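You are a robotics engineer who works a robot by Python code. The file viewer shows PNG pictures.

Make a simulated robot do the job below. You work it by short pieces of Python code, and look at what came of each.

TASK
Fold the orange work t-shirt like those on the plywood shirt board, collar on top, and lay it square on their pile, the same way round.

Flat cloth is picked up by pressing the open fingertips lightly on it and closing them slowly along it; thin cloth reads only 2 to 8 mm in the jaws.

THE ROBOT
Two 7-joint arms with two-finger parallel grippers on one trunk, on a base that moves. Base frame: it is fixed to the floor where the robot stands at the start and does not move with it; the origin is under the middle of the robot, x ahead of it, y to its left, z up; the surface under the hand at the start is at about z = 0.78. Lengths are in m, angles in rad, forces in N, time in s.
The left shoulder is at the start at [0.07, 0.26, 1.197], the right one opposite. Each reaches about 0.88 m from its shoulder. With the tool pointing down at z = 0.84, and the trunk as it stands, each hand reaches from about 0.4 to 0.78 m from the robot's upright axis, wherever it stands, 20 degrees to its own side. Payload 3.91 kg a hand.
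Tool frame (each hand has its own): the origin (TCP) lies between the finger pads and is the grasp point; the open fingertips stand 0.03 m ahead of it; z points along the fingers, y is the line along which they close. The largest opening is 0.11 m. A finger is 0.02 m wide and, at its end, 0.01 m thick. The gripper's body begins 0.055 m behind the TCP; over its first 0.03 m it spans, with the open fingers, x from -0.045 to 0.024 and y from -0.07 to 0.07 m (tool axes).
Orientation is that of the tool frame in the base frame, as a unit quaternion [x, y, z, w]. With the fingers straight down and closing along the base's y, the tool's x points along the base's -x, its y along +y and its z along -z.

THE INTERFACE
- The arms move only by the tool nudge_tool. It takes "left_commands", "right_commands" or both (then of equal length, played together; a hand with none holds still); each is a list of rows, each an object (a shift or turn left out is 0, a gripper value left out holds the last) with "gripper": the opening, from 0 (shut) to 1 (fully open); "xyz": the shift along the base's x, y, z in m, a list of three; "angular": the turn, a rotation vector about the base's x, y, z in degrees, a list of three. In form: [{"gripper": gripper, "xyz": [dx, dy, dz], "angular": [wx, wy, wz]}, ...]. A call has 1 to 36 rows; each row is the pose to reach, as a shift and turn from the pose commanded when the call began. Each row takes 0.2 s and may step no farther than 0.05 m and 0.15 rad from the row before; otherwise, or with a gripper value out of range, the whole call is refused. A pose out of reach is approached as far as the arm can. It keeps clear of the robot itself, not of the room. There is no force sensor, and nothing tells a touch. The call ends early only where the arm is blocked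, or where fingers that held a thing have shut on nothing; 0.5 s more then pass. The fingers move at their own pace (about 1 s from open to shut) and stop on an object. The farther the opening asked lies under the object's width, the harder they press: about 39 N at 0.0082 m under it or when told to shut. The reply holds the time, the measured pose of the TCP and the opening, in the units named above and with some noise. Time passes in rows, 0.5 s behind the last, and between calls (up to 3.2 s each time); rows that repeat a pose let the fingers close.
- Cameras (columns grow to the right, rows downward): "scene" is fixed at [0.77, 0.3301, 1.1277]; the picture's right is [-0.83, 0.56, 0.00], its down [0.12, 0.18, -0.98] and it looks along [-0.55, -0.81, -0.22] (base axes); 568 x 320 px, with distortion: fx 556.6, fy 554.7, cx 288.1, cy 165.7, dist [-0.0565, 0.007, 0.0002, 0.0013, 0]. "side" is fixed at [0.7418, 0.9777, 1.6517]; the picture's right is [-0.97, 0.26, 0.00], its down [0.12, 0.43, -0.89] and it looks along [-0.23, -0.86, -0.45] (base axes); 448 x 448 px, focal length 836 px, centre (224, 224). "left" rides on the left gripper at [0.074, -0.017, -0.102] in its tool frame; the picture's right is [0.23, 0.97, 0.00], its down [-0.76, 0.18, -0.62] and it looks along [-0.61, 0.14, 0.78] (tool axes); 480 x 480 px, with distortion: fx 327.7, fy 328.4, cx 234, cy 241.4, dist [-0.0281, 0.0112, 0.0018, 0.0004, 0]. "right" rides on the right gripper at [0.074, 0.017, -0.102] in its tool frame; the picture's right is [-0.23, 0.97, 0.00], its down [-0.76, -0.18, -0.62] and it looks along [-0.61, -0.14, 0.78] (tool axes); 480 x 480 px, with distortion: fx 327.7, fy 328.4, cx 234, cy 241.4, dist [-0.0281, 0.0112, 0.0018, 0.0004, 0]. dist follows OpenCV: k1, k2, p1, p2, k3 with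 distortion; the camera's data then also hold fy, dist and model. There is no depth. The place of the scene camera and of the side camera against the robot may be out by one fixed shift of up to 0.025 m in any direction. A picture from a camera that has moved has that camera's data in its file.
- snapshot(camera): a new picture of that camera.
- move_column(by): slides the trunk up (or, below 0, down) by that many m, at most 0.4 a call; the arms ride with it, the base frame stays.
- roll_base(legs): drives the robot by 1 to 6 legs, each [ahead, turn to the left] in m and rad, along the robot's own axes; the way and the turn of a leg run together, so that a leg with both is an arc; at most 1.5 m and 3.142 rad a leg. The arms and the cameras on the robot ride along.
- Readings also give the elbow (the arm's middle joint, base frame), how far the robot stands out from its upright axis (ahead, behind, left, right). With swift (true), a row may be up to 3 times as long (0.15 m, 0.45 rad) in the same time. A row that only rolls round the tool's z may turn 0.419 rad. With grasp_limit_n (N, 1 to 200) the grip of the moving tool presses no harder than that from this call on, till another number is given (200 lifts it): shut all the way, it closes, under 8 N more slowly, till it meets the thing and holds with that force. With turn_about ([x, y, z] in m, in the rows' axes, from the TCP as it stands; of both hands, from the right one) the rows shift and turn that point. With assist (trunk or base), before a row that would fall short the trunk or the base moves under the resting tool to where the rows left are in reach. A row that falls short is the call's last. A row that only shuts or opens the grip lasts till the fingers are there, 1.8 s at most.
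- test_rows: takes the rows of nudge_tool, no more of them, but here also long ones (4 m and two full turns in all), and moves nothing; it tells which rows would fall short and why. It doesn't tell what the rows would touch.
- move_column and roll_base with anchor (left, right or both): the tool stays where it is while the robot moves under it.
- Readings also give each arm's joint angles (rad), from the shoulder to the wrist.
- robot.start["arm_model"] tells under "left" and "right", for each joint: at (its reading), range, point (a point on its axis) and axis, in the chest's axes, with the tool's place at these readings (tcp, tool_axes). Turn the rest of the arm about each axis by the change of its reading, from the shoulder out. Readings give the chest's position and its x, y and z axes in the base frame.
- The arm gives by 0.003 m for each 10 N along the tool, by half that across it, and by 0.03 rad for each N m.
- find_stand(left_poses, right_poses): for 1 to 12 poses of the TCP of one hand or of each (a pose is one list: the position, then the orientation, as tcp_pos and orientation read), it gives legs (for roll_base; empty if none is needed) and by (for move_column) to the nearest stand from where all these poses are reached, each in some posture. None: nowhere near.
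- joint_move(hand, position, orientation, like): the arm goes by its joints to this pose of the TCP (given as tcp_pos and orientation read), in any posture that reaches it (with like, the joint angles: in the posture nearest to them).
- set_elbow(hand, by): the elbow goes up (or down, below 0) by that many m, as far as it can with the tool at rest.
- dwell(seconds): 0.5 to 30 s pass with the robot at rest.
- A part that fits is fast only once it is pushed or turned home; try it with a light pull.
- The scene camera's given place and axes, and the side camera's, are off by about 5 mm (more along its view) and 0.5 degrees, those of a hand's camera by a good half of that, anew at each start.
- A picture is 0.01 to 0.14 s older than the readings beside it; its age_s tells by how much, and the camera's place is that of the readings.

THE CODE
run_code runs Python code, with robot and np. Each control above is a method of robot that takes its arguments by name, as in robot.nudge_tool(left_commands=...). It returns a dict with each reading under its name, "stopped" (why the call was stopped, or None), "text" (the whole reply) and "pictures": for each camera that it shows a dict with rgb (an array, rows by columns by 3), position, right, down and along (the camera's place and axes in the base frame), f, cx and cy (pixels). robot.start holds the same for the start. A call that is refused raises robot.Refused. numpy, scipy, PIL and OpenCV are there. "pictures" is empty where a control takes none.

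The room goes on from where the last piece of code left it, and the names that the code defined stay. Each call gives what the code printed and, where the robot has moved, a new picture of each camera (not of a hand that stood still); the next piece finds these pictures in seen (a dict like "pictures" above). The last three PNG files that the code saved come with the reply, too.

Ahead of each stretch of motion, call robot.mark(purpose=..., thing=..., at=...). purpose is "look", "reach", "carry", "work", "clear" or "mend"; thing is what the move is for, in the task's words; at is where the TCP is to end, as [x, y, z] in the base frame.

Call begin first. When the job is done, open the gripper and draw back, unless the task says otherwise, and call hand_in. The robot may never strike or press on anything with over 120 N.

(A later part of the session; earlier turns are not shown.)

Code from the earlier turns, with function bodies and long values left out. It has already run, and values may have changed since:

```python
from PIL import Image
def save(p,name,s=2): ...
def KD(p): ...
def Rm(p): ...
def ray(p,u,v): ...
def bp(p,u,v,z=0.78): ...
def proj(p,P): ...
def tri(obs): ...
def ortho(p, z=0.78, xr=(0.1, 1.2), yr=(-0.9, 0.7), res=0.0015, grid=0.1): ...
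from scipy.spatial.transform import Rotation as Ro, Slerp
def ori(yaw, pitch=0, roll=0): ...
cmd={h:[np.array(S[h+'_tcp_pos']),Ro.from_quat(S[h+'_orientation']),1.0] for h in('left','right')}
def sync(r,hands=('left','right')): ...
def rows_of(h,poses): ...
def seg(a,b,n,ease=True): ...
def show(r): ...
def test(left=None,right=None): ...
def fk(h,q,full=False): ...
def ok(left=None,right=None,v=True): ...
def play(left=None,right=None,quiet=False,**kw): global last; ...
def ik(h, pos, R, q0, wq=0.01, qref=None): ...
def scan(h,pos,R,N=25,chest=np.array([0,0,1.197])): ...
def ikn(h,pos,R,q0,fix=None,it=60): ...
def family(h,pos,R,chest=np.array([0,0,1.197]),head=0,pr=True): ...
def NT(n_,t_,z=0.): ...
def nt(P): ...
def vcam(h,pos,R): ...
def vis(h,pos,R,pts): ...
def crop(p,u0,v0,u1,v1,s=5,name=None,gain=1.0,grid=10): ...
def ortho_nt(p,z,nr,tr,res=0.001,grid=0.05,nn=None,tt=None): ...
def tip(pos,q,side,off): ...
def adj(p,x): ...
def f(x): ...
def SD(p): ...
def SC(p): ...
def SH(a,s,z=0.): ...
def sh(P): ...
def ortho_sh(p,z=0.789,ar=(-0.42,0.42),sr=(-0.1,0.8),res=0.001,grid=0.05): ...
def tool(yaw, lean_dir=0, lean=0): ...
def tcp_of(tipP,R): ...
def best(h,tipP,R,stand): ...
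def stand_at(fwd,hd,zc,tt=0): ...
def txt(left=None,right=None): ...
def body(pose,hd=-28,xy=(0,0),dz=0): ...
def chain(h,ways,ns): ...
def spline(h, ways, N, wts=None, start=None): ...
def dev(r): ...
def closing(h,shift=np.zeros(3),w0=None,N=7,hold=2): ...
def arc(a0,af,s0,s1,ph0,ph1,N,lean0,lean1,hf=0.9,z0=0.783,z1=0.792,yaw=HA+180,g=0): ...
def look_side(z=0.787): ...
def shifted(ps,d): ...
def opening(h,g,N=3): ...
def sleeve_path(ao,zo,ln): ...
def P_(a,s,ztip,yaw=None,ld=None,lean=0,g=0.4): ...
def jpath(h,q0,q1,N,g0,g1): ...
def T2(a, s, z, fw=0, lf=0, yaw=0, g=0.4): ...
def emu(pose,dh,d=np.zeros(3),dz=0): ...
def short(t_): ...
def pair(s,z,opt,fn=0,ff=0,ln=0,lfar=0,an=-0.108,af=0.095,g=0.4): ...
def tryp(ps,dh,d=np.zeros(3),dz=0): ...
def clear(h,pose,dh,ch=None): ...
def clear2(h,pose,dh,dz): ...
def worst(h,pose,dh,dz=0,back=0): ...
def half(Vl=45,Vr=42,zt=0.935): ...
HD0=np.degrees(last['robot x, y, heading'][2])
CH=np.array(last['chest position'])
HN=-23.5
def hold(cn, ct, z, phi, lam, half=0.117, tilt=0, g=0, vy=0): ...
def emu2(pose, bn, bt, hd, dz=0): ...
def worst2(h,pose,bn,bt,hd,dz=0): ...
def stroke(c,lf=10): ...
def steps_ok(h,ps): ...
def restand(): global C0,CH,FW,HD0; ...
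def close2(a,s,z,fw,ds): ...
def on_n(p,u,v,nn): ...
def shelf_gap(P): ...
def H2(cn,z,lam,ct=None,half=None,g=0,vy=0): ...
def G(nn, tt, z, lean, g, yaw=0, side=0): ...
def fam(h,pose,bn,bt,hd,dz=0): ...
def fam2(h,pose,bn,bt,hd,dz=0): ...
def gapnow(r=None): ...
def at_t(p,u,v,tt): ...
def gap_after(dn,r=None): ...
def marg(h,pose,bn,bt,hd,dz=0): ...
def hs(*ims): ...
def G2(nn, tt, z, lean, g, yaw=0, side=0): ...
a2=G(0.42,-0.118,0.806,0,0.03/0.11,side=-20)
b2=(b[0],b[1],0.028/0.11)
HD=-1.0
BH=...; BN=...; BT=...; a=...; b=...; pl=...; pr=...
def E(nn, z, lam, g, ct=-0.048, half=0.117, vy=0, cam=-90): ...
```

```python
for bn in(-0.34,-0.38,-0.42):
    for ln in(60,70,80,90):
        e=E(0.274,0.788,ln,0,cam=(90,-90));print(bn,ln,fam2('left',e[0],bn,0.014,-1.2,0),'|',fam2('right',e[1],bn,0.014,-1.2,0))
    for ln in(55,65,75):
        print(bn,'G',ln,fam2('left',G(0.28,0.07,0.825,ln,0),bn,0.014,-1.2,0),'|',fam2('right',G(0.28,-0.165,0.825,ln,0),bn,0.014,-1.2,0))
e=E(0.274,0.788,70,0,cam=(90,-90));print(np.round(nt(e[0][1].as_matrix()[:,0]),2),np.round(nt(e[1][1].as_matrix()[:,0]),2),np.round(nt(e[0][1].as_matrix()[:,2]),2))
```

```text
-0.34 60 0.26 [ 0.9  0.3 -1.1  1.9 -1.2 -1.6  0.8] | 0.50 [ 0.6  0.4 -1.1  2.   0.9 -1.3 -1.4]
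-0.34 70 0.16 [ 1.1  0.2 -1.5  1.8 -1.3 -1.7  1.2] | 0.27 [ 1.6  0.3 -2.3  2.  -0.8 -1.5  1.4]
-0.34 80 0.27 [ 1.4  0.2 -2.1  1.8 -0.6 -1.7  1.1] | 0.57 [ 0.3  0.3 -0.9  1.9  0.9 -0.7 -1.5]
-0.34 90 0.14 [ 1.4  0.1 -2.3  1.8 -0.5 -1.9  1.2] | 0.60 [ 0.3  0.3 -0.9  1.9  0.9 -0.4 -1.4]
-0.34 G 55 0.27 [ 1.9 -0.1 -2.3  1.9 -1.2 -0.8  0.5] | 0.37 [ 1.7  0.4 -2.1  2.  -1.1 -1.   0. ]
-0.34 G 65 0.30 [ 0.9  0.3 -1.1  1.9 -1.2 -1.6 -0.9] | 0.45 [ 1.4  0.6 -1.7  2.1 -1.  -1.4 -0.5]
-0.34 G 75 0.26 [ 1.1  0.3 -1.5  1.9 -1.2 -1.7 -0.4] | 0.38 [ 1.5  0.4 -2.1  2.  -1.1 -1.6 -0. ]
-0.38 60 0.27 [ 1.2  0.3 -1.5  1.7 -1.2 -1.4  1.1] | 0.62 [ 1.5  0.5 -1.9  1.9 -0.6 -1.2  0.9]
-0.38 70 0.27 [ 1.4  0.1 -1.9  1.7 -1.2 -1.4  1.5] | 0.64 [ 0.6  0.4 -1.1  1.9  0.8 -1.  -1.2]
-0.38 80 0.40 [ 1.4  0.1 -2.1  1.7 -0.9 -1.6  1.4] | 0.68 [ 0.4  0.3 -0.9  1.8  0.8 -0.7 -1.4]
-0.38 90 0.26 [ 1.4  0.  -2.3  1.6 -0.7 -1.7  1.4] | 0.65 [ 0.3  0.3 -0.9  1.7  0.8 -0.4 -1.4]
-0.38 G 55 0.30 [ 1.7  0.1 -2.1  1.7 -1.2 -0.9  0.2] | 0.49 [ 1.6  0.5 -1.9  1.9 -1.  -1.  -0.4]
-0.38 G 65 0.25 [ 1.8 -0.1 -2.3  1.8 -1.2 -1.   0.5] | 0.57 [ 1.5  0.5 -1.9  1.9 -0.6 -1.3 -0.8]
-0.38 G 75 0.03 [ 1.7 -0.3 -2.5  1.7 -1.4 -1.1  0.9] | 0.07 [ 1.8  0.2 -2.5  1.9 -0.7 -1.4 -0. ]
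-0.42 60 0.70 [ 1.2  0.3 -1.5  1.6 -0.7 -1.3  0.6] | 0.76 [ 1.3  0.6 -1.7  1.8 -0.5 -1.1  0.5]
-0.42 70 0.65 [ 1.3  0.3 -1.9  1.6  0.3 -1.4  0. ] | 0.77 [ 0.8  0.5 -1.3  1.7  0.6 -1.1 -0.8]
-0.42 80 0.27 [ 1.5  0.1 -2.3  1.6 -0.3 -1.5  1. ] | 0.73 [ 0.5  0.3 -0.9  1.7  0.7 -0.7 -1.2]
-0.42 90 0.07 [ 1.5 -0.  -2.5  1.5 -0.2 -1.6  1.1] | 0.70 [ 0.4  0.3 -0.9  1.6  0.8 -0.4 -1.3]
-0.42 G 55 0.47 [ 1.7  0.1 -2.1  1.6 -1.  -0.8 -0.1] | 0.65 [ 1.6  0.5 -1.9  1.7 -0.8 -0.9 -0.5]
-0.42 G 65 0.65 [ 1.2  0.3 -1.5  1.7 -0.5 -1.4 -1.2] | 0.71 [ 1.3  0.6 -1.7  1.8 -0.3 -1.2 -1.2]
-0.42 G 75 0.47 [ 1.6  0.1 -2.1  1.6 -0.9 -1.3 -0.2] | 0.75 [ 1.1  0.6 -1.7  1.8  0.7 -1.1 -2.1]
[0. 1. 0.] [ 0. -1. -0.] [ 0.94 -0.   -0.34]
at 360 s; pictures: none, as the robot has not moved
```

```python
for vy in(10,18,25):
    for ln in(75,85):
        e=E(0.274,0.788,ln,0,vy=vy,cam=(90,-90));print(vy,ln,fam2('left',e[0],-0.42,0.016,-1.2,0))
a=G(0.845,0.075,0.86,36,0.04/0.11);b=G(0.845,-0.168,0.86,36,0.04/0.11)
pl=spline('left',[G(0.437,0.068,0.83,2,0.0),G(0.62,0.07,0.875,18,0.2),a],14);pr=spline('right',[G(0.437,-0.164,0.83,2,0.0),G(0.62,-0.166,0.875,18,0.2),b],14)
print(steps_ok('left',pl),steps_ok('right',pr),short(txt(pl,pr)),[worst2('left',pl[i],BN,BT,BH) for i in(3,6,9,13)],[worst2('right',pr[i],BN,BT,BH) for i in(3,6,9,13)])
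if steps_ok('left',pl) and steps_ok('right',pr) and ok(pl,pr):
    robot.mark(purpose='reach',thing='orange work t-shirt',at=[float(x) for x in G(0.87,0.075,0.787,36,0)[0]])
    r=play(pl,pr,quiet=True);dev(r);print(r['stopped'],gapnow())
    s_=robot.snapshot(camera='side')['pictures']['side'];pr_=robot.snapshot(camera='right')['pictures']['right'];pl_=robot.snapshot(camera='left')['pictures']['left'];c_=robot.snapshot(camera='scene')['pictures']['scene']
    hs(ortho_nt(pl_,0.79,(0.76,0.94),(-0.06,0.16),0.0004),ortho_nt(pr_,0.79,(0.76,0.94),(-0.25,-0.03),0.0004)).save('a.png')
    crop(s_,260,280,400,430,6,'b.png',gain=1.2);crop(c_,330,220,480,320,6,'c.png',gain=1.2)
```

```text
10 75 0.74 [ 0.9  0.4 -1.5  1.6  0.7 -1.  -0.8]
10 85 0.63 [ 0.6  0.2 -1.1  1.6  0.8 -0.6 -1.2]
18 75 0.84 [ 1.   0.5 -1.7  1.7  0.5 -0.9 -0.5]
18 85 0.78 [ 0.7  0.4 -1.3  1.6  0.7 -0.6 -0.9]
25 75 0.84 [ 1.1  0.5 -1.7  1.7  0.4 -0.7 -0.4]
25 85 0.87 [ 0.8  0.5 -1.5  1.6  0.6 -0.5 -0.7]
True True OK [68, 68, 73, 118] [89, 83, 80, 114]
every row is in reach
left dev mm [0.2 0.8 0. ] rot [-0.1  0.1  0. ] w 0.0386 tip [0.2456 0.1157 0.86  ]
right dev mm [-0.1  0.6  0.2] rot [-0.2  0.2  0. ] w 0.041 tip [0.2644 0.3584 0.8602]
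None [(142, array([0.505, 0.23 , 1.163])), (148, array([ 0.494, -0.306,  1.161]))]
at 364 s; pictures: scene, right, left, side, a.png, b.png, c.png
```

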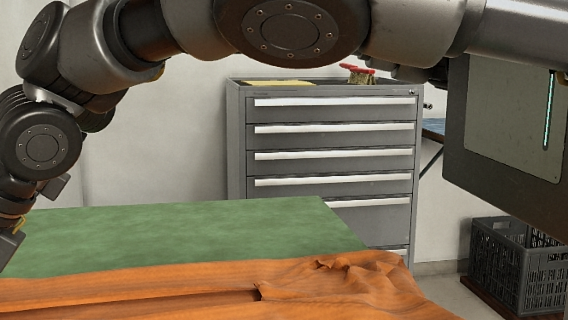

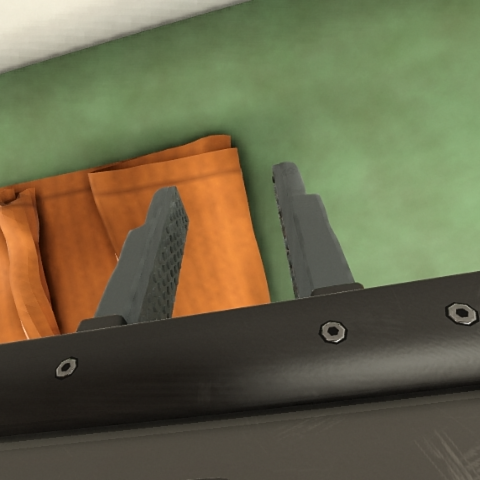

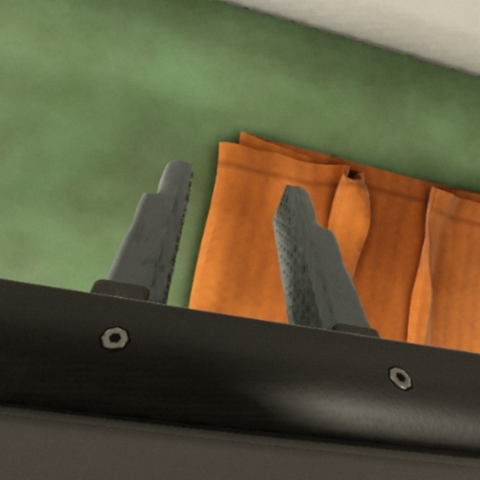

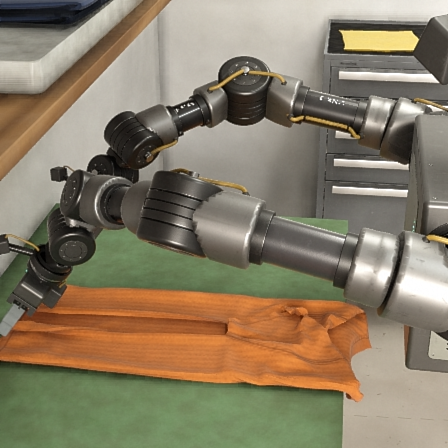

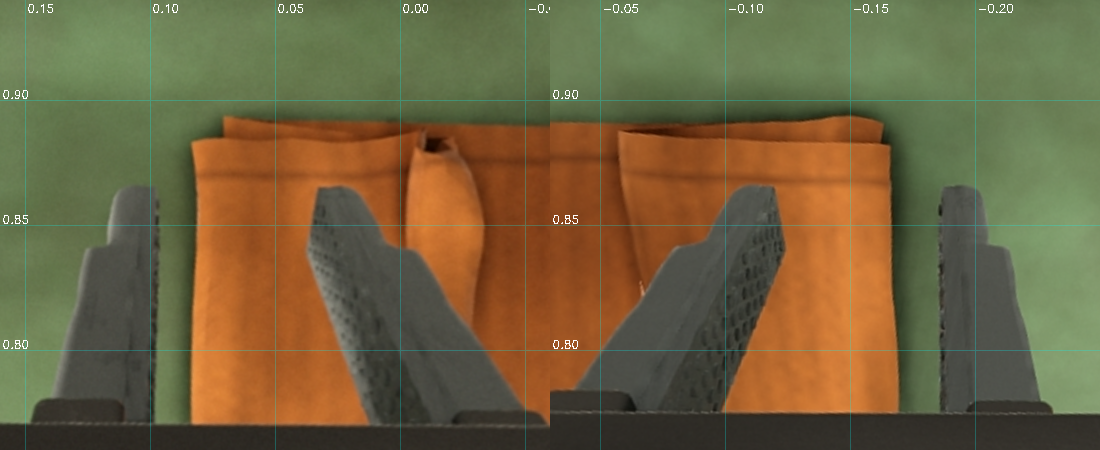

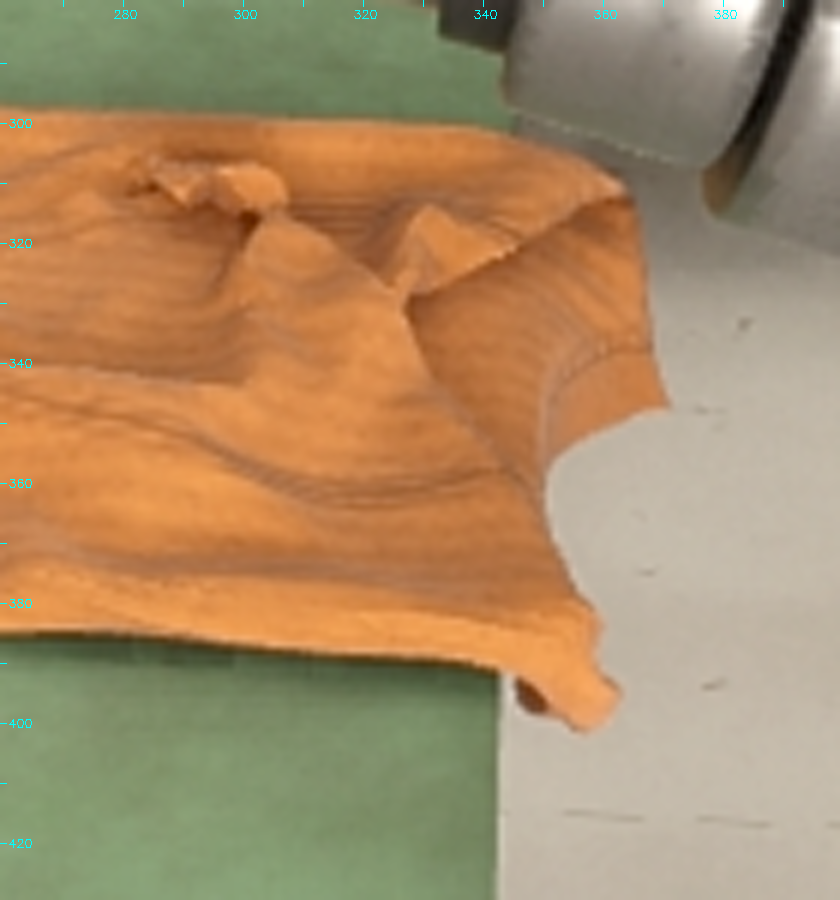

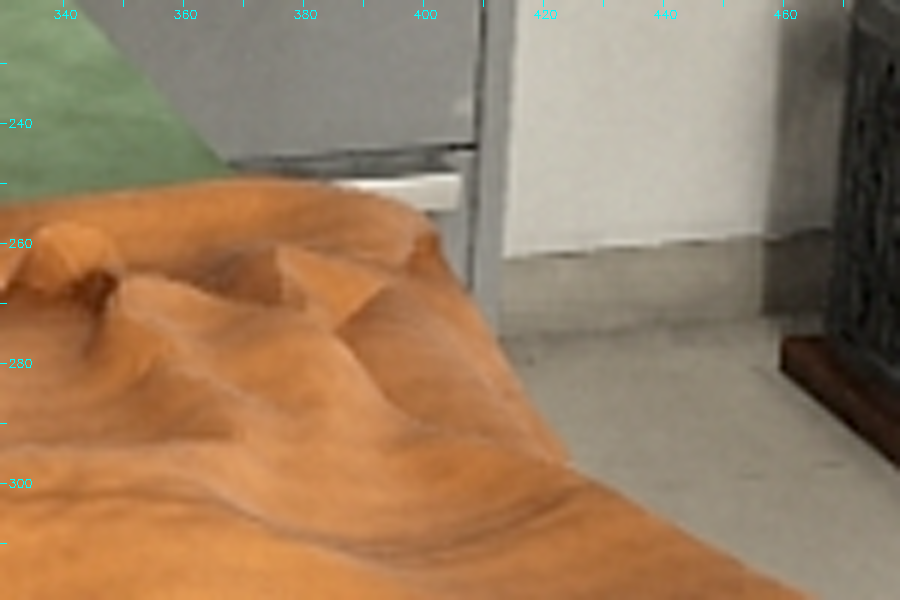

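```python
a=G(0.875,0.072,0.786,36,0.04/0.11);b=G(0.875,-0.155,0.786,36,0.04/0.11)
pl=spline('left',[G(0.868,0.073,0.815,36,0.04/0.11),a],5);pr=spline('right',[G(0.868,-0.158,0.815,36,0.04/0.11),b],5)
if steps_ok('left',pl) and steps_ok('right',pr) and ok(pl,pr):
    r=play(pl,pr,quiet=True);dev(r)
    if not r['short']:
        r=play(closing('left',N=5),closing('right',N=5),quiet=True);dev(r);print(r['stopped'])
        pl=spline('left',[G(0.868,0.072,0.85,42,0),G(0.825,0.068,0.935,52,0)],8);pr=spline('right',[G(0.868,-0.156,0.85,42,0),G(0.825,-0.162,0.935,52,0)],8)
        if r['left_width']>0.001 and r['right_width']>0.001 and ok(pl,pr):
            robot.mark(purpose='work',thing='orange work t-shirt',at=[float(x) for x in G(0.28,0.068,0.825,65,0)[0]])
            r=play(pl,pr,quiet=True);dev(r);print(r['stopped'],gapnow())
        s_=robot.snapshot(camera='side')['pictures']['side'];crop(s_,0,240,220,410,5,'b.png',gain=1.2)
```

```text
every row is in reach
left dev mm [-0.3  0.1  3.5] rot [-0.3 -0.1  0.2] w 0.0386 tip [0.2757 0.1172 0.7896]
right dev mm [-1.1  0.5  3.4] rot [-0.1 -0.1 -0.1] w 0.0408 tip [0.2926 0.3435 0.7895]
left dev mm [-0.7 -1.2  3.6] rot [-0.5  0.   0. ] w 0.003 tip [0.2759 0.1187 0.7897]
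right dev mm [-1.1  0.8  3.4] rot [-0.2 -0.5  0. ] w 0.0032 tip [0.2926 0.3432 0.7896]
None
every row is in reach
left dev mm [ 0.2  0.1 -0.1] rot [ 0.   0.3 -0.1] w 0.003 tip [0.2264 0.125  0.9348]
right dev mm [-0.2  0.1  0. ] rot [0.1 0.1 0. ] w 0.0032 tip [0.2441 0.3543 0.935 ]
None [(112, array([0.497, 0.272, 1.199])), (120, array([ 0.474, -0.351,  1.2  ]))]
at 376 s; pictures: scene, right, left, side, b.png
```

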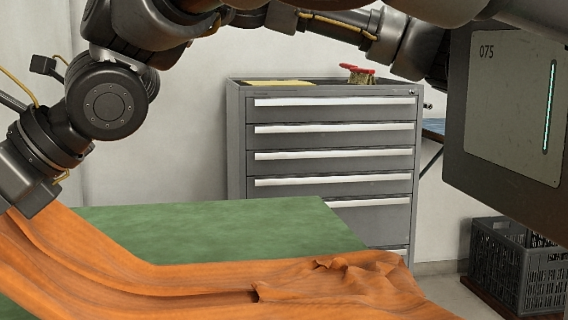

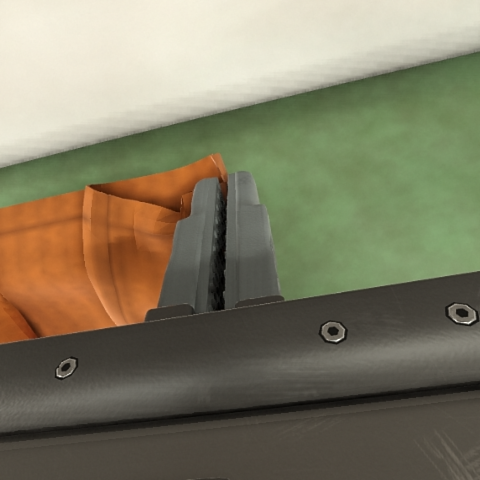

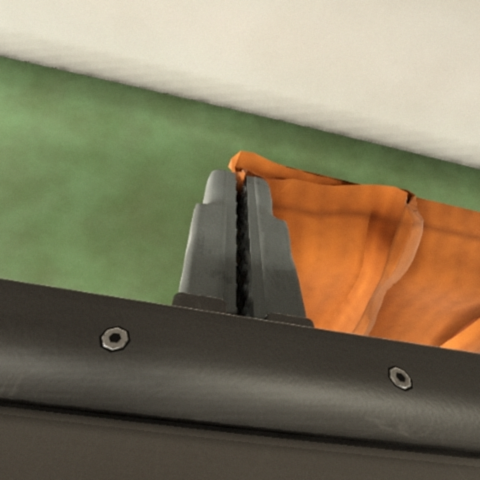

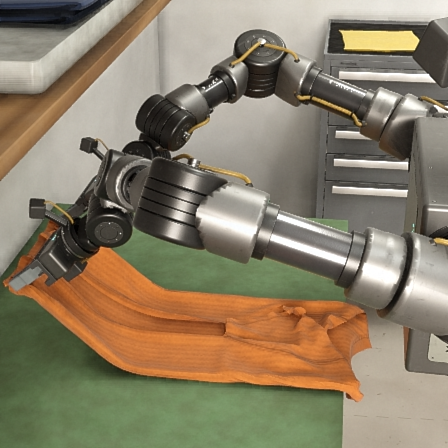

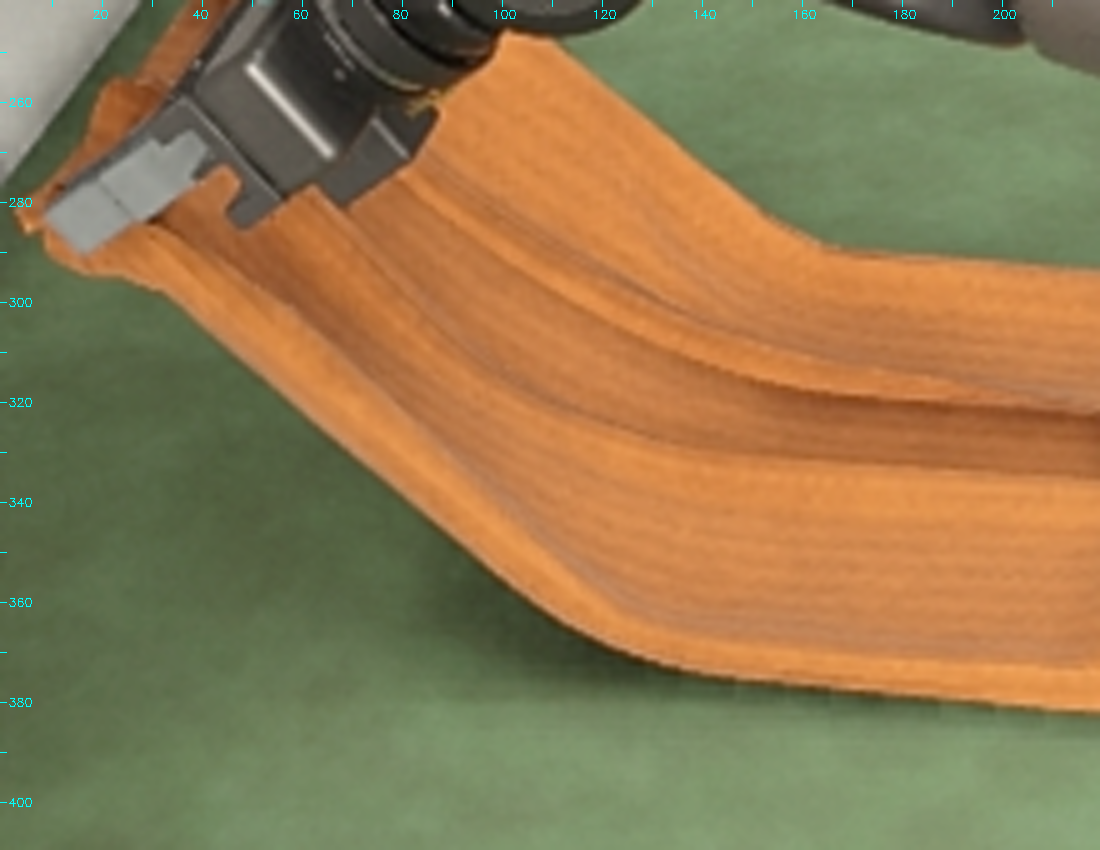

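```python
pl=spline('left',[G(0.785,0.066,0.975,57,0),G(0.735,0.064,1.003,62,0)],5);pr=spline('right',[G(0.785,-0.165,0.975,57,0),G(0.735,-0.168,1.003,62,0)],5)
print(short(txt(pl,pr)),worst2('left',pl[-1],BN,BT,BH),worst2('right',pr[-1],BN,BT,BH))
print(fam2('left',G(0.395,0.07,1.003,62,0),-0.42,0.016,-1.2),fam2('right',G(0.395,-0.162,1.003,62,0),-0.42,0.016,-1.2))
if ok(pl,pr):
    r=play(pl,pr,quiet=True);print(r['stopped'],gapnow())
    if not r['short']:
        r=robot.roll_base(legs=[[-0.335,0.0]]);last=r;sync(r);restand();print(r['stopped'])
        for h in('left','right'): print(h,np.round(nt(cmd[h][0]+0.03*cmd[h][1].as_matrix()[:,2]),3),r[h+'_width'])
        r=robot.roll_base(legs=[[-0.14,0.0]],anchor='both');last=r;sync(r);restand();print(r['stopped'])
        BN,BT,BH=nt(CH)[0],nt(CH)[1],HD0-HN
        for h in('left','right'): print(h,np.round(nt(cmd[h][0]+0.03*cmd[h][1].as_matrix()[:,2]),3),r[h+'_width'],r[h+'_joint angles'])
        s_=robot.snapshot(camera='side')['pictures']['side'];crop(s_,140,170,400,420,4,'b.png',gain=1.2)
```

```text
OK 68 85
0.53 [ 1.3  0.1 -0.9  1.2 -0.8 -1.2 -1.5] 0.67 [ 1.9  0.3 -1.9  1.4 -0.8 -0.6 -0.7]
every row is in reach
None [(74, array([0.47 , 0.269, 1.265])), (103, array([ 0.442, -0.383,  1.252]))]
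stand [-0.278  0.013  1.09 ] -1.0
None
left [0.398 0.072 1.004] 0.003
right [ 0.397 -0.161  1.004] 0.0032
stand [-0.416  0.015  1.089] -0.8
None
left [0.4   0.073 1.003] 0.003 [1.958, 0.056, -2.087, 1.222, -0.841, -0.487, -0.386]
right [ 0.4   -0.16   1.003] 0.0032 [1.939, 0.316, -2.028, 1.365, -0.733, -0.517, -0.604]
at 384 s; pictures: scene, right, left, side, b.png
```

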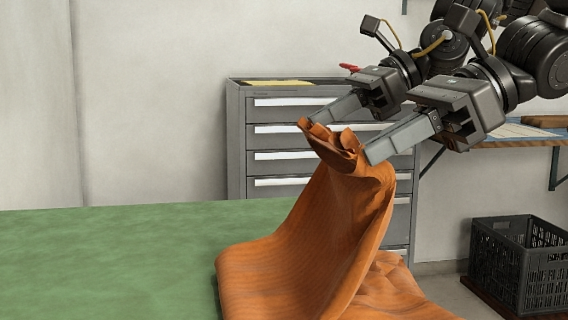

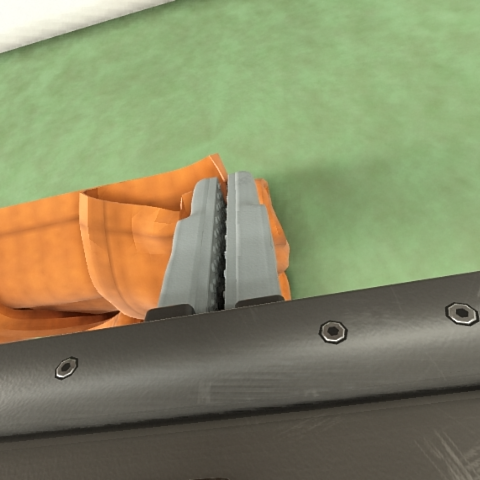

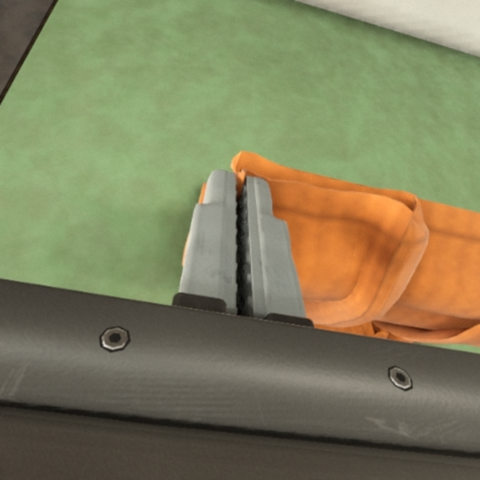

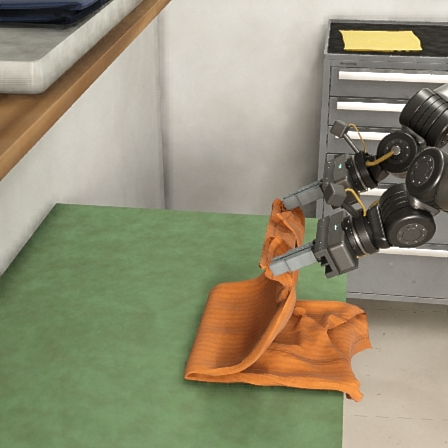

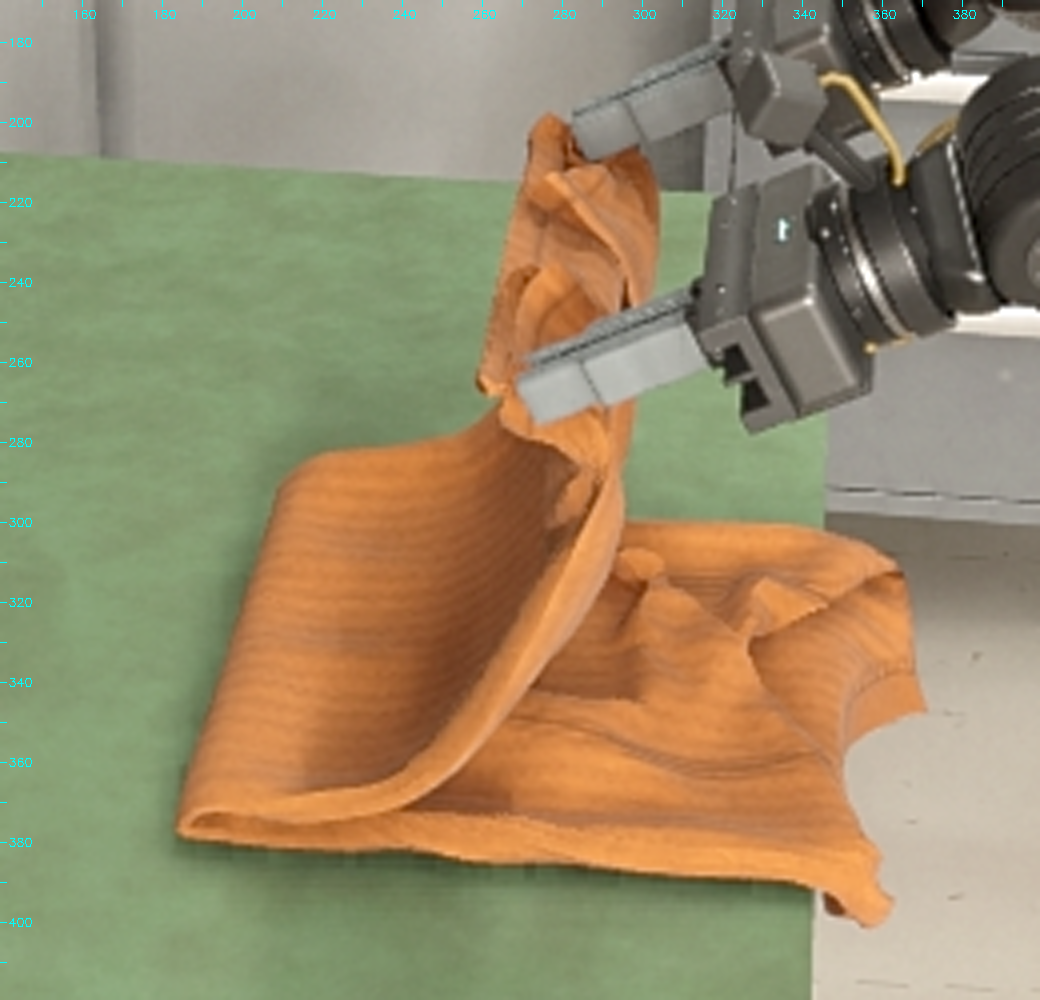

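```python
sd=SD(s_);c_=robot.snapshot(camera='scene')['pictures']['scene'];sc=SC(c_)
for nm,u,v,z in[('fold L',183.5,377,0.795),('fold mid',195,335,0.80),('fold R',208,294,0.80),('fold R top',220,282,0.81),('shoulder L',358,384,0.785),('shoulder R',364,312,0.785)]:
    print(nm,np.round(nt(bp(sd,u,v,z)),3))
X,e=tri([(sd,208,294),(sc,215,266)]);print('fold R',np.round(nt(X),3),e)
X,e=tri([(sd,364,312),(sc,401,258)]);print('shoulder R',np.round(nt(X),3),e)
print('collar tips',at_t(sd,370.5,347,-0.122),at_t(sd,357,401,0.03),at_t(sd,357,401,0.045))
# length of the lifted part along its left edge
pts=[at_t(sd,u,v,0.088) for u,v in[(183.5,377),(190,372),(215,371),(240,365),(262,342),(283,310),(291,287),(278,278),(268,274),(260,266)]]
print(np.round(pts,3),sum(np.linalg.norm(pts[i+1]-pts[i]) for i in range(len(pts)-1)))
```

```text
fold L [0.542 0.09  0.795]
fold mid [ 0.544 -0.026  0.8  ]
fold R [ 0.545 -0.165  0.8  ]
fold R top [ 0.526 -0.196  0.81 ]
shoulder L [0.257 0.056 0.785]
shoulder R [ 0.248 -0.165  0.785]
fold R [ 0.543 -0.163  0.799] [array([0.8, 1.2]), array([-1.2, -1.4])]
shoulder R [ 0.249 -0.174  0.781] [array([-0.3, -0.7]), array([0.5, 0.8])]
collar tips [ 0.233 -0.122  0.737] [0.256 0.03  0.73 ] [0.256 0.045 0.741]
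[[0.543 0.088 0.794]
 [0.531 0.088 0.805]
 [0.489 0.088 0.811]
 [0.448 0.088 0.827]
 [0.413 0.088 0.876]
 [0.381 0.088 0.938]
 [0.369 0.088 0.981]
 [0.389 0.088 0.995]
 [0.405 0.088 1.001]
 [0.417 0.088 1.014]] 0.3365398739821275
at 385 s; pictures: none, as the robot has not moved
```

```python
cands=[]
def scan(o,path,d=0):
    if isinstance(o,dict):
        if 'rgb' in o and 'position' in o:
            uv=proj(o,NT(0.72,0.68,0.83))[0]
            if 0<uv[0]<o['rgb'].shape[1] and 0<uv[1]<o['rgb'].shape[0]: cands.append((path,o,np.round(uv),round(float(np.linalg.norm(o['position']-NT(0.72,0.68,0.83))),2)))
        elif d<3:
            for k,v in list(o.items()): scan(v,path+'.'+str(k),d+1)
    elif isinstance(o,(list,tuple)) and d<3 and len(o)<50:
        for i,v in enumerate(o): scan(v,path+'[%d]'%i,d+1)
for k,v in list(globals().items()):
    if not k.startswith('__') and k!='cands': scan(v,k)
for c in cands: print(c[0],c[2],c[3],np.round(nt(c[1]['position']),2))
if cands:
    cb=min(cands,key=lambda c:c[3]);PILEPIC=cb[1]
    save(PILEPIC,'a.png',2);Image.fromarray(ortho_nt(PILEPIC,0.825,(0.35,0.82),(0.48,0.88),0.0005)).save('b.png')
```

```text
P0.left [335. 383.] 0.81 [0.3  0.09 1.2 ]
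lf [335. 383.] 0.81 [0.3  0.09 1.2 ]
P1.left [309. 350.] 0.71 [0.29 0.26 1.21]
P2 [123. 173.] 0.55 [0.45 0.31 1.14]
P1b [256. 350.] 0.71 [0.4  0.18 1.22]
pr2 [390. 383.] 1.03 [ 0.41 -0.21  1.25]
pl2 [275. 353.] 0.85 [0.41 0.02 1.28]
Ppile_r [  4. 136.] 0.67 [0.75 0.02 0.96]
at 385 s; pictures: a.png, b.png
```

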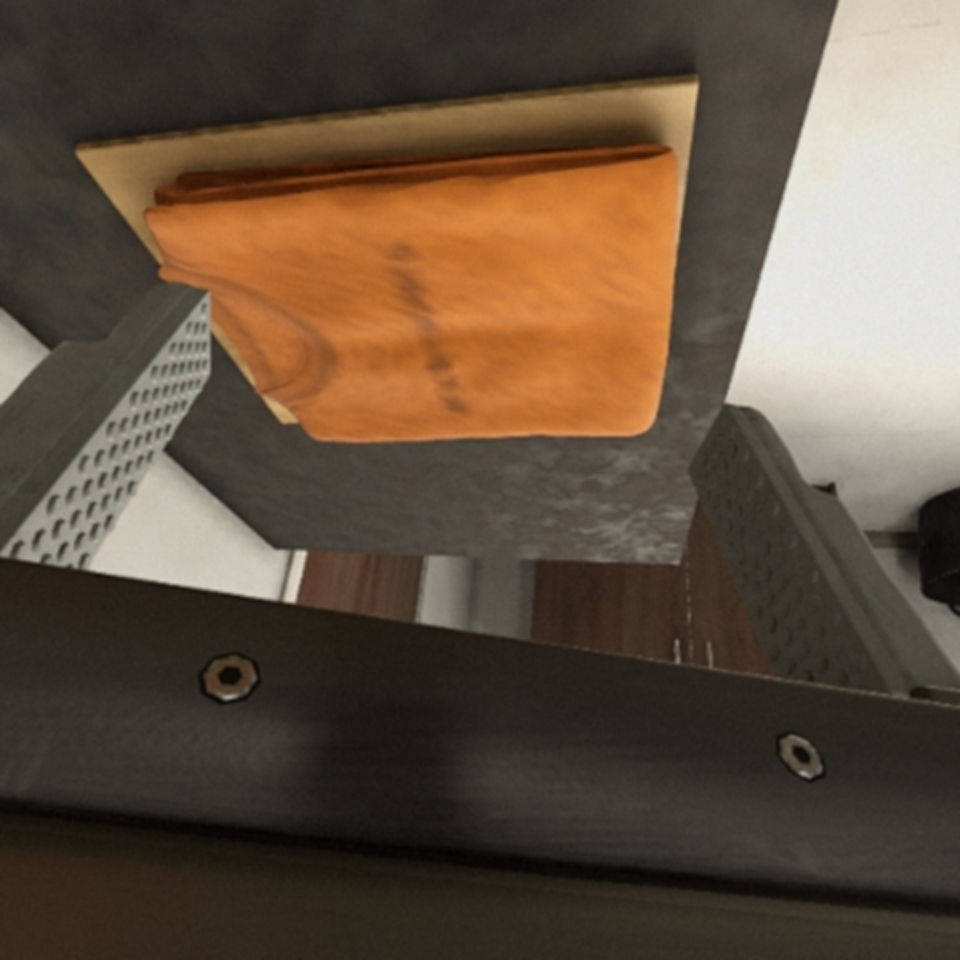

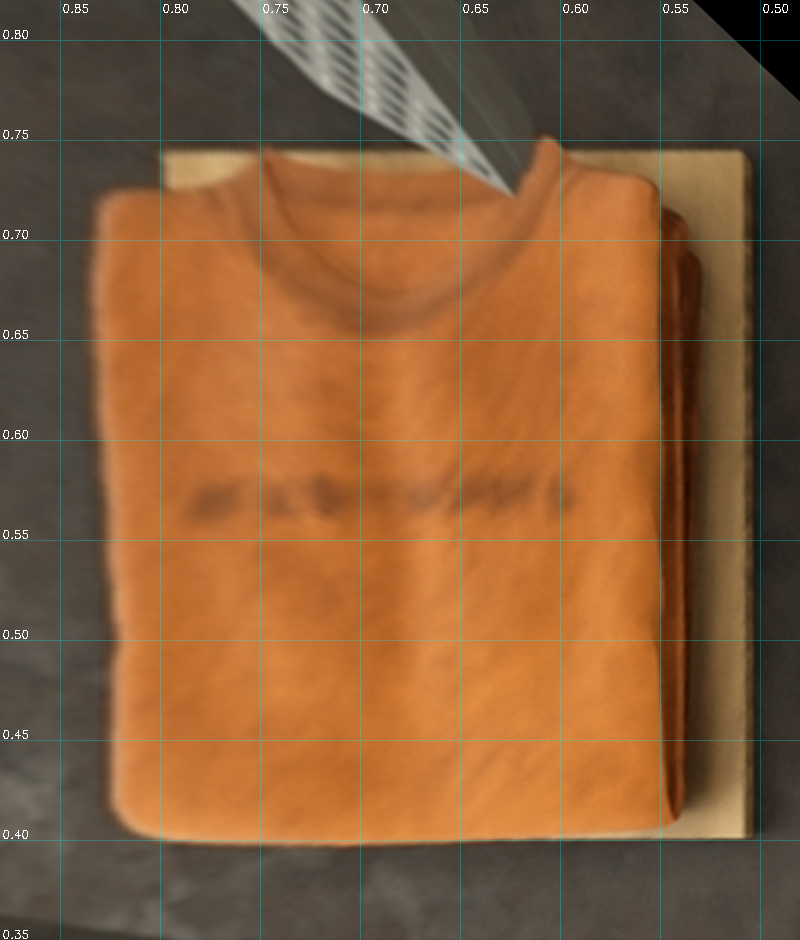

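```python
WL=[G(0.45,0.072,1.055,72,0,yaw=-4),G(0.49,0.072,1.08,80,0,yaw=-8),G(0.508,0.072,1.055,80,0,yaw=-9),G(0.505,0.072,1.025,79,0,yaw=-9)]
WR=[G(0.45,-0.162,1.055,72,0),G(0.49,-0.162,1.08,80,0,yaw=2),G(0.508,-0.162,1.055,80,0,yaw=3),G(0.505,-0.162,1.025,79,0,yaw=3)]
wt=[1.5,1,0.7,0.7]
pl=spline('left',WL,10,wts=wt);pr=spline('right',WR,10,wts=wt)
print(steps_ok('left',pl),steps_ok('right',pr),short(txt(pl,pr)))
if steps_ok('left',pl) and steps_ok('right',pr) and ok(pl,pr):
    robot.mark(purpose='work',thing='orange work t-shirt',at=[float(x) for x in G(0.30,0.07,0.83,72,0)[0]])
    r=play(pl,pr,quiet=True);dev(r);print(r['stopped'],r['left_joint angles'],r['right_joint angles'])
    s_=robot.snapshot(camera='side')['pictures']['side'];crop(s_,140,170,400,420,4,'b.png',gain=1.2)
```

```text
True True OK
every row is in reach
left dev mm [ 0.3 -0.4  0.1] rot [-0.2 -0.2 -0. ] w 0.003 tip [-0.0925  0.1464  1.0252]
right dev mm [ 0.4  0.3 -0.1] rot [ 0.1 -0.2  0. ] w 0.0032 tip [-0.0744  0.379   1.025 ]
None [1.763, 0.045, -2.149, 0.815, -0.234, -0.438, -0.859] [1.777, 0.204, -2.138, 0.918, -0.211, -0.468, -0.902]
at 387 s; pictures: scene, right, left, side, b.png
```

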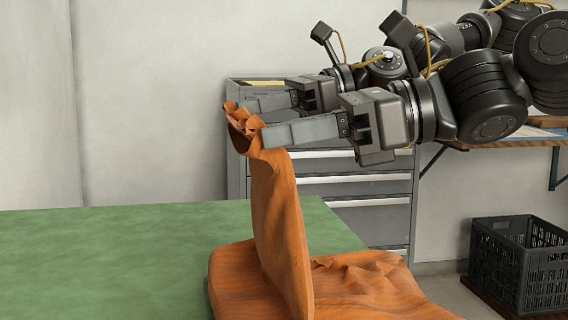

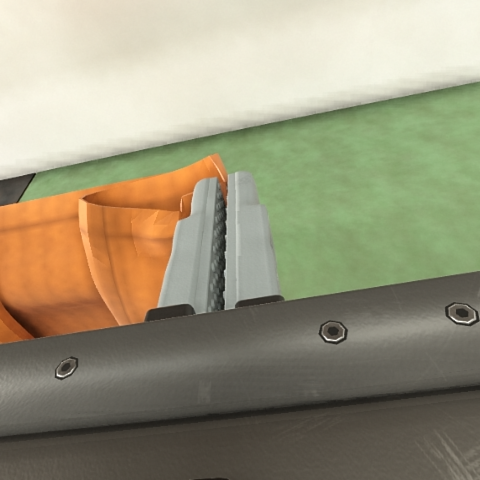

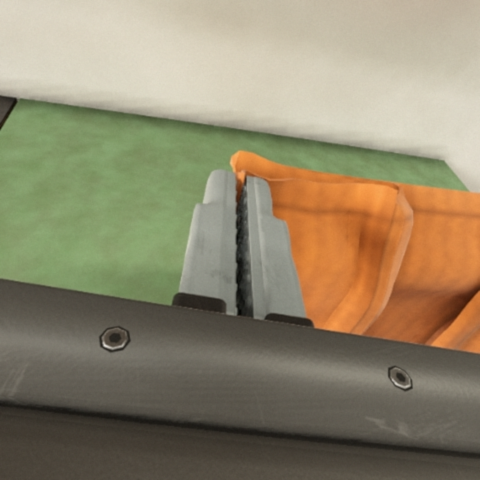

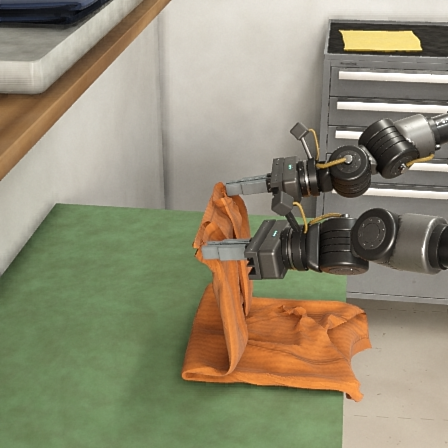

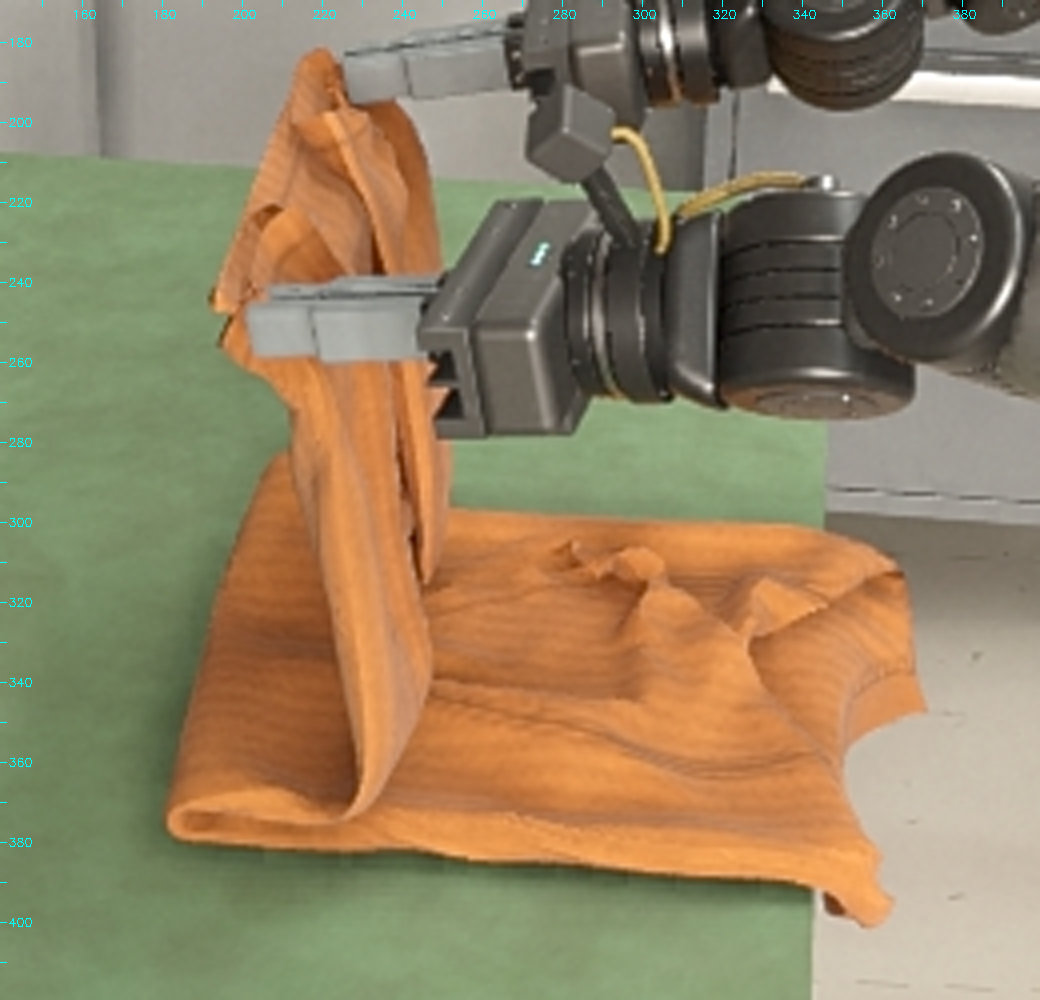

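```python
WL=[G(0.45,0.071,1.0,79,0,yaw=-8),G(0.385,0.07,0.94,78,0,yaw=-7),G(0.325,0.069,0.872,76,0,yaw=-6),G(0.288,0.068,0.834,75,0,yaw=-6)]
WR=[G(0.45,-0.163,1.0,79,0,yaw=2),G(0.385,-0.164,0.94,78,0,yaw=2),G(0.327,-0.165,0.872,76,0,yaw=2),G(0.294,-0.165,0.834,75,0,yaw=2)]
wt=[1.2,1.8,1.8,1.1]
pl=spline('left',WL,12,wts=wt);pr=spline('right',WR,12,wts=wt)
print(steps_ok('left',pl),steps_ok('right',pr),short(txt(pl,pr)))
if steps_ok('left',pl) and steps_ok('right',pr) and ok(pl,pr):
    r=play(pl,pr,quiet=True);dev(r);print(r['stopped'],r['left_joint angles'],r['right_joint angles'])
    s_=robot.snapshot(camera='side')['pictures']['side'];crop(s_,160,250,400,420,5,'b.png',gain=1.2)
    sd=SD(s_)
```

```text
True True OK
every row is in reach
left dev mm [-0.3  0.  -0.2] rot [-0.3 -0.1 -0.1] w 0.003 tip [-0.3092  0.1674  0.834 ]
right dev mm [-0.6 -0.2 -0.4] rot [ 0.1 -0.1  0.1] w 0.0032 tip [-0.2851  0.3993  0.8337]
None [1.63, 0.206, -2.225, 1.721, -0.274, -1.286, -0.675] [1.587, 0.476, -2.3, 1.791, 0.333, -1.19, -1.262]
at 390 s; pictures: scene, right, left, side, b.png
```

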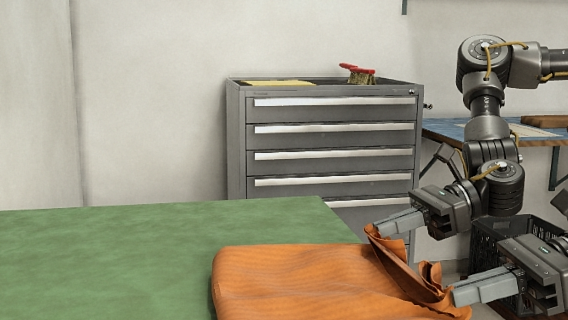

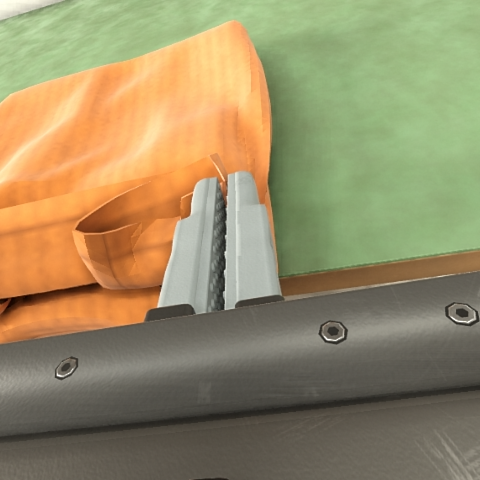

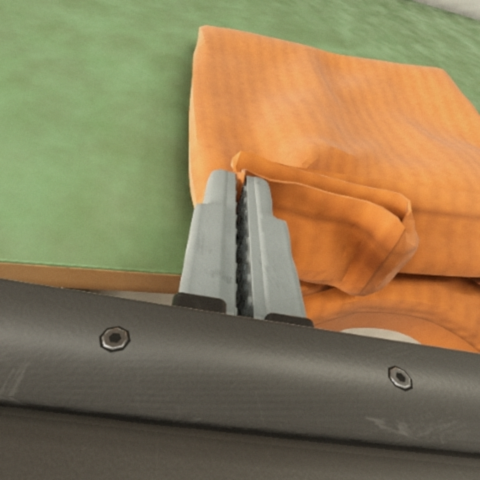

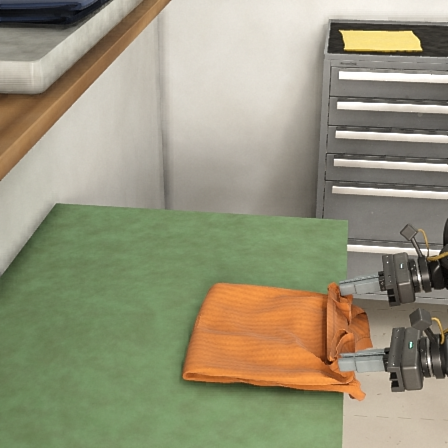

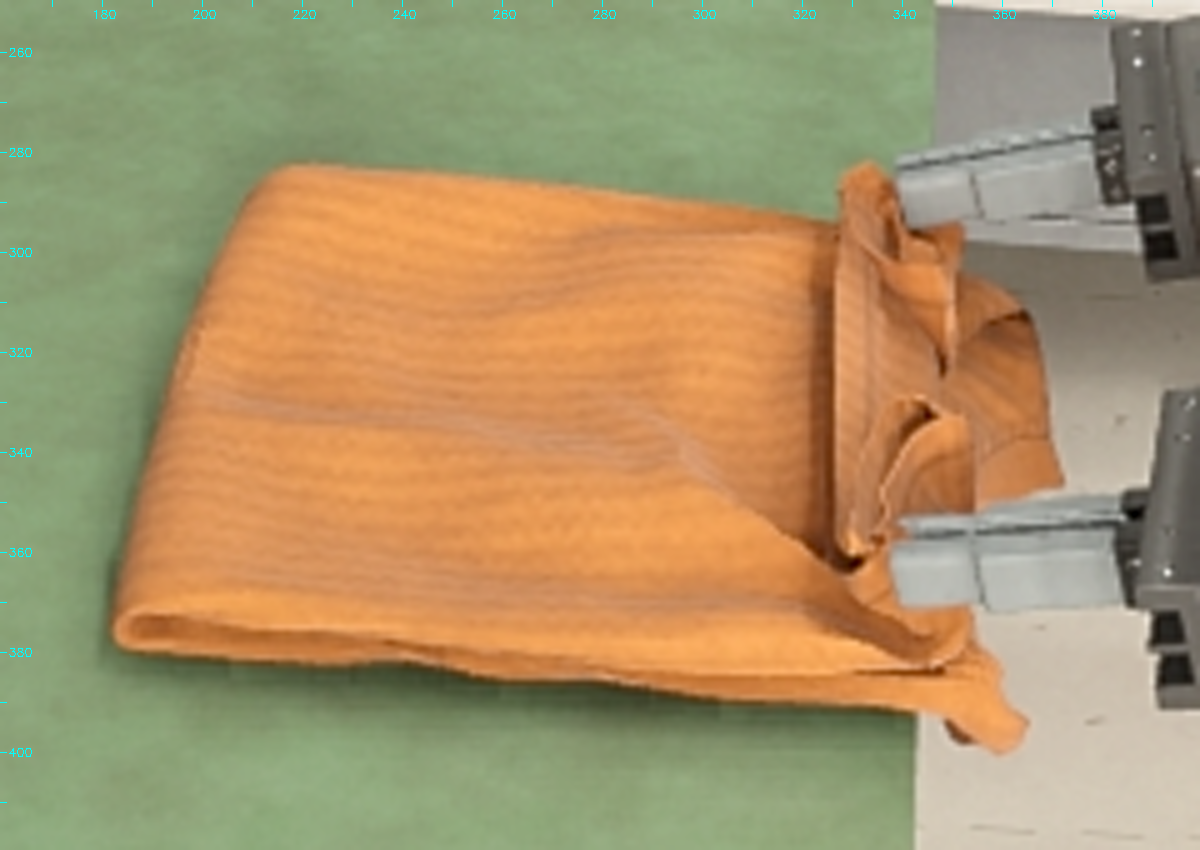

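```python
def E2(nn,z,lam,g,tl=0.066,tr=-0.158,vl=12,vr=0):
    Rl=Ro.from_euler('z',-vl,degrees=True)*tool(HN+270,HN,lam);Rr=Ro.from_euler('z',vr,degrees=True)*tool(HN+90,HN,lam)
    return [(tcp_of(NT(nn,tl,z),Rl),Rl,g),(tcp_of(NT(nn,tr,z),Rr),Rr,g)]
a=G(0.276,0.068,0.836,78,0,yaw=-7);b=G(0.28,-0.165,0.836,78,0,yaw=2)
a2=G(0.268,0.069,0.836,78,0.03/0.11,yaw=-7);b2=G(0.272,-0.165,0.836,78,0.03/0.11,yaw=2)
a3=G(0.225,0.076,0.83,78,0.38,yaw=-9);b3=G(0.228,-0.166,0.83,78,0.38,yaw=2)
e=E2(0.185,0.79,78,0.8,tl=0.085,tr=-0.16,vl=14,vr=2)
pl=[a]+[(a[0]*(1-u)+a2[0]*u,a2[1],a2[2]) for u in(0.2,0.6,1)]+spline('left',[a3,e[0]],18,start=a2,wts=[2,11])
pr=[b]+[(b[0]*(1-u)+b2[0]*u,b2[1],b2[2]) for u in(0.2,0.6,1)]+spline('right',[b3,e[1]],18,start=b2,wts=[2,11])
print(steps_ok('left',pl),steps_ok('right',pr),txt(pl,pr))
```

```text
True True every row is in reach
at 391 s; pictures: scene, side
```

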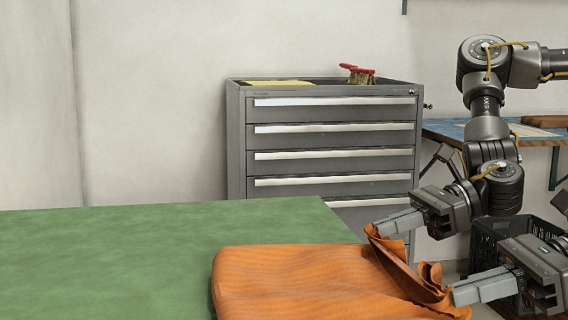

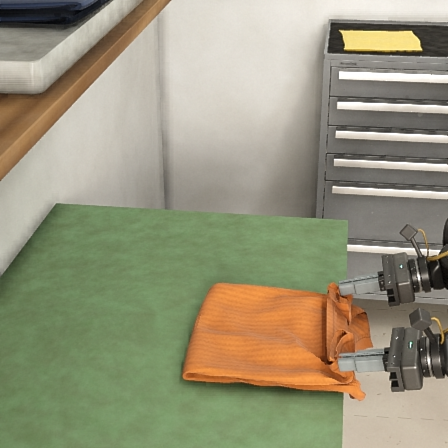

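```python
pl=[a]+[(a[0]*(1-u)+a2[0]*u,a2[1],a2[2]) for u in(0.2,0.6,1)]+seg(a2,a3,4)
pr=[b]+[(b[0]*(1-u)+b2[0]*u,b2[1],b2[2]) for u in(0.2,0.6,1)]+seg(b2,b3,4)
if ok(pl,pr):
    robot.mark(purpose='clear',thing='orange work t-shirt',at=[float(x) for x in a3[0]])
    r=play(pl,pr,quiet=True);dev(r);print(r['stopped'],r['left_joint angles'],r['right_joint angles'])
    s_=robot.snapshot(camera='side')['pictures']['side'];crop(s_,160,250,400,420,5,'b.png',gain=1.2)
```

```text
every row is in reach
left dev mm [ 0.4  0.1 -0. ] rot [-0.1  0.2 -0. ] w 0.0421 tip [-0.3721  0.1639  0.8299]
right dev mm [1.5 1.  0.7] rot [-0.1  0.2  0. ] w 0.0421 tip [-0.3496  0.4036  0.8306]
None [1.71, 0.147, -2.442, 1.936, -0.15, -1.485, -0.578] [0.932, 0.559, -1.662, 1.95, 1.204, -1.058, -2.679]
at 395 s; pictures: scene, right, left, side, b.png
```

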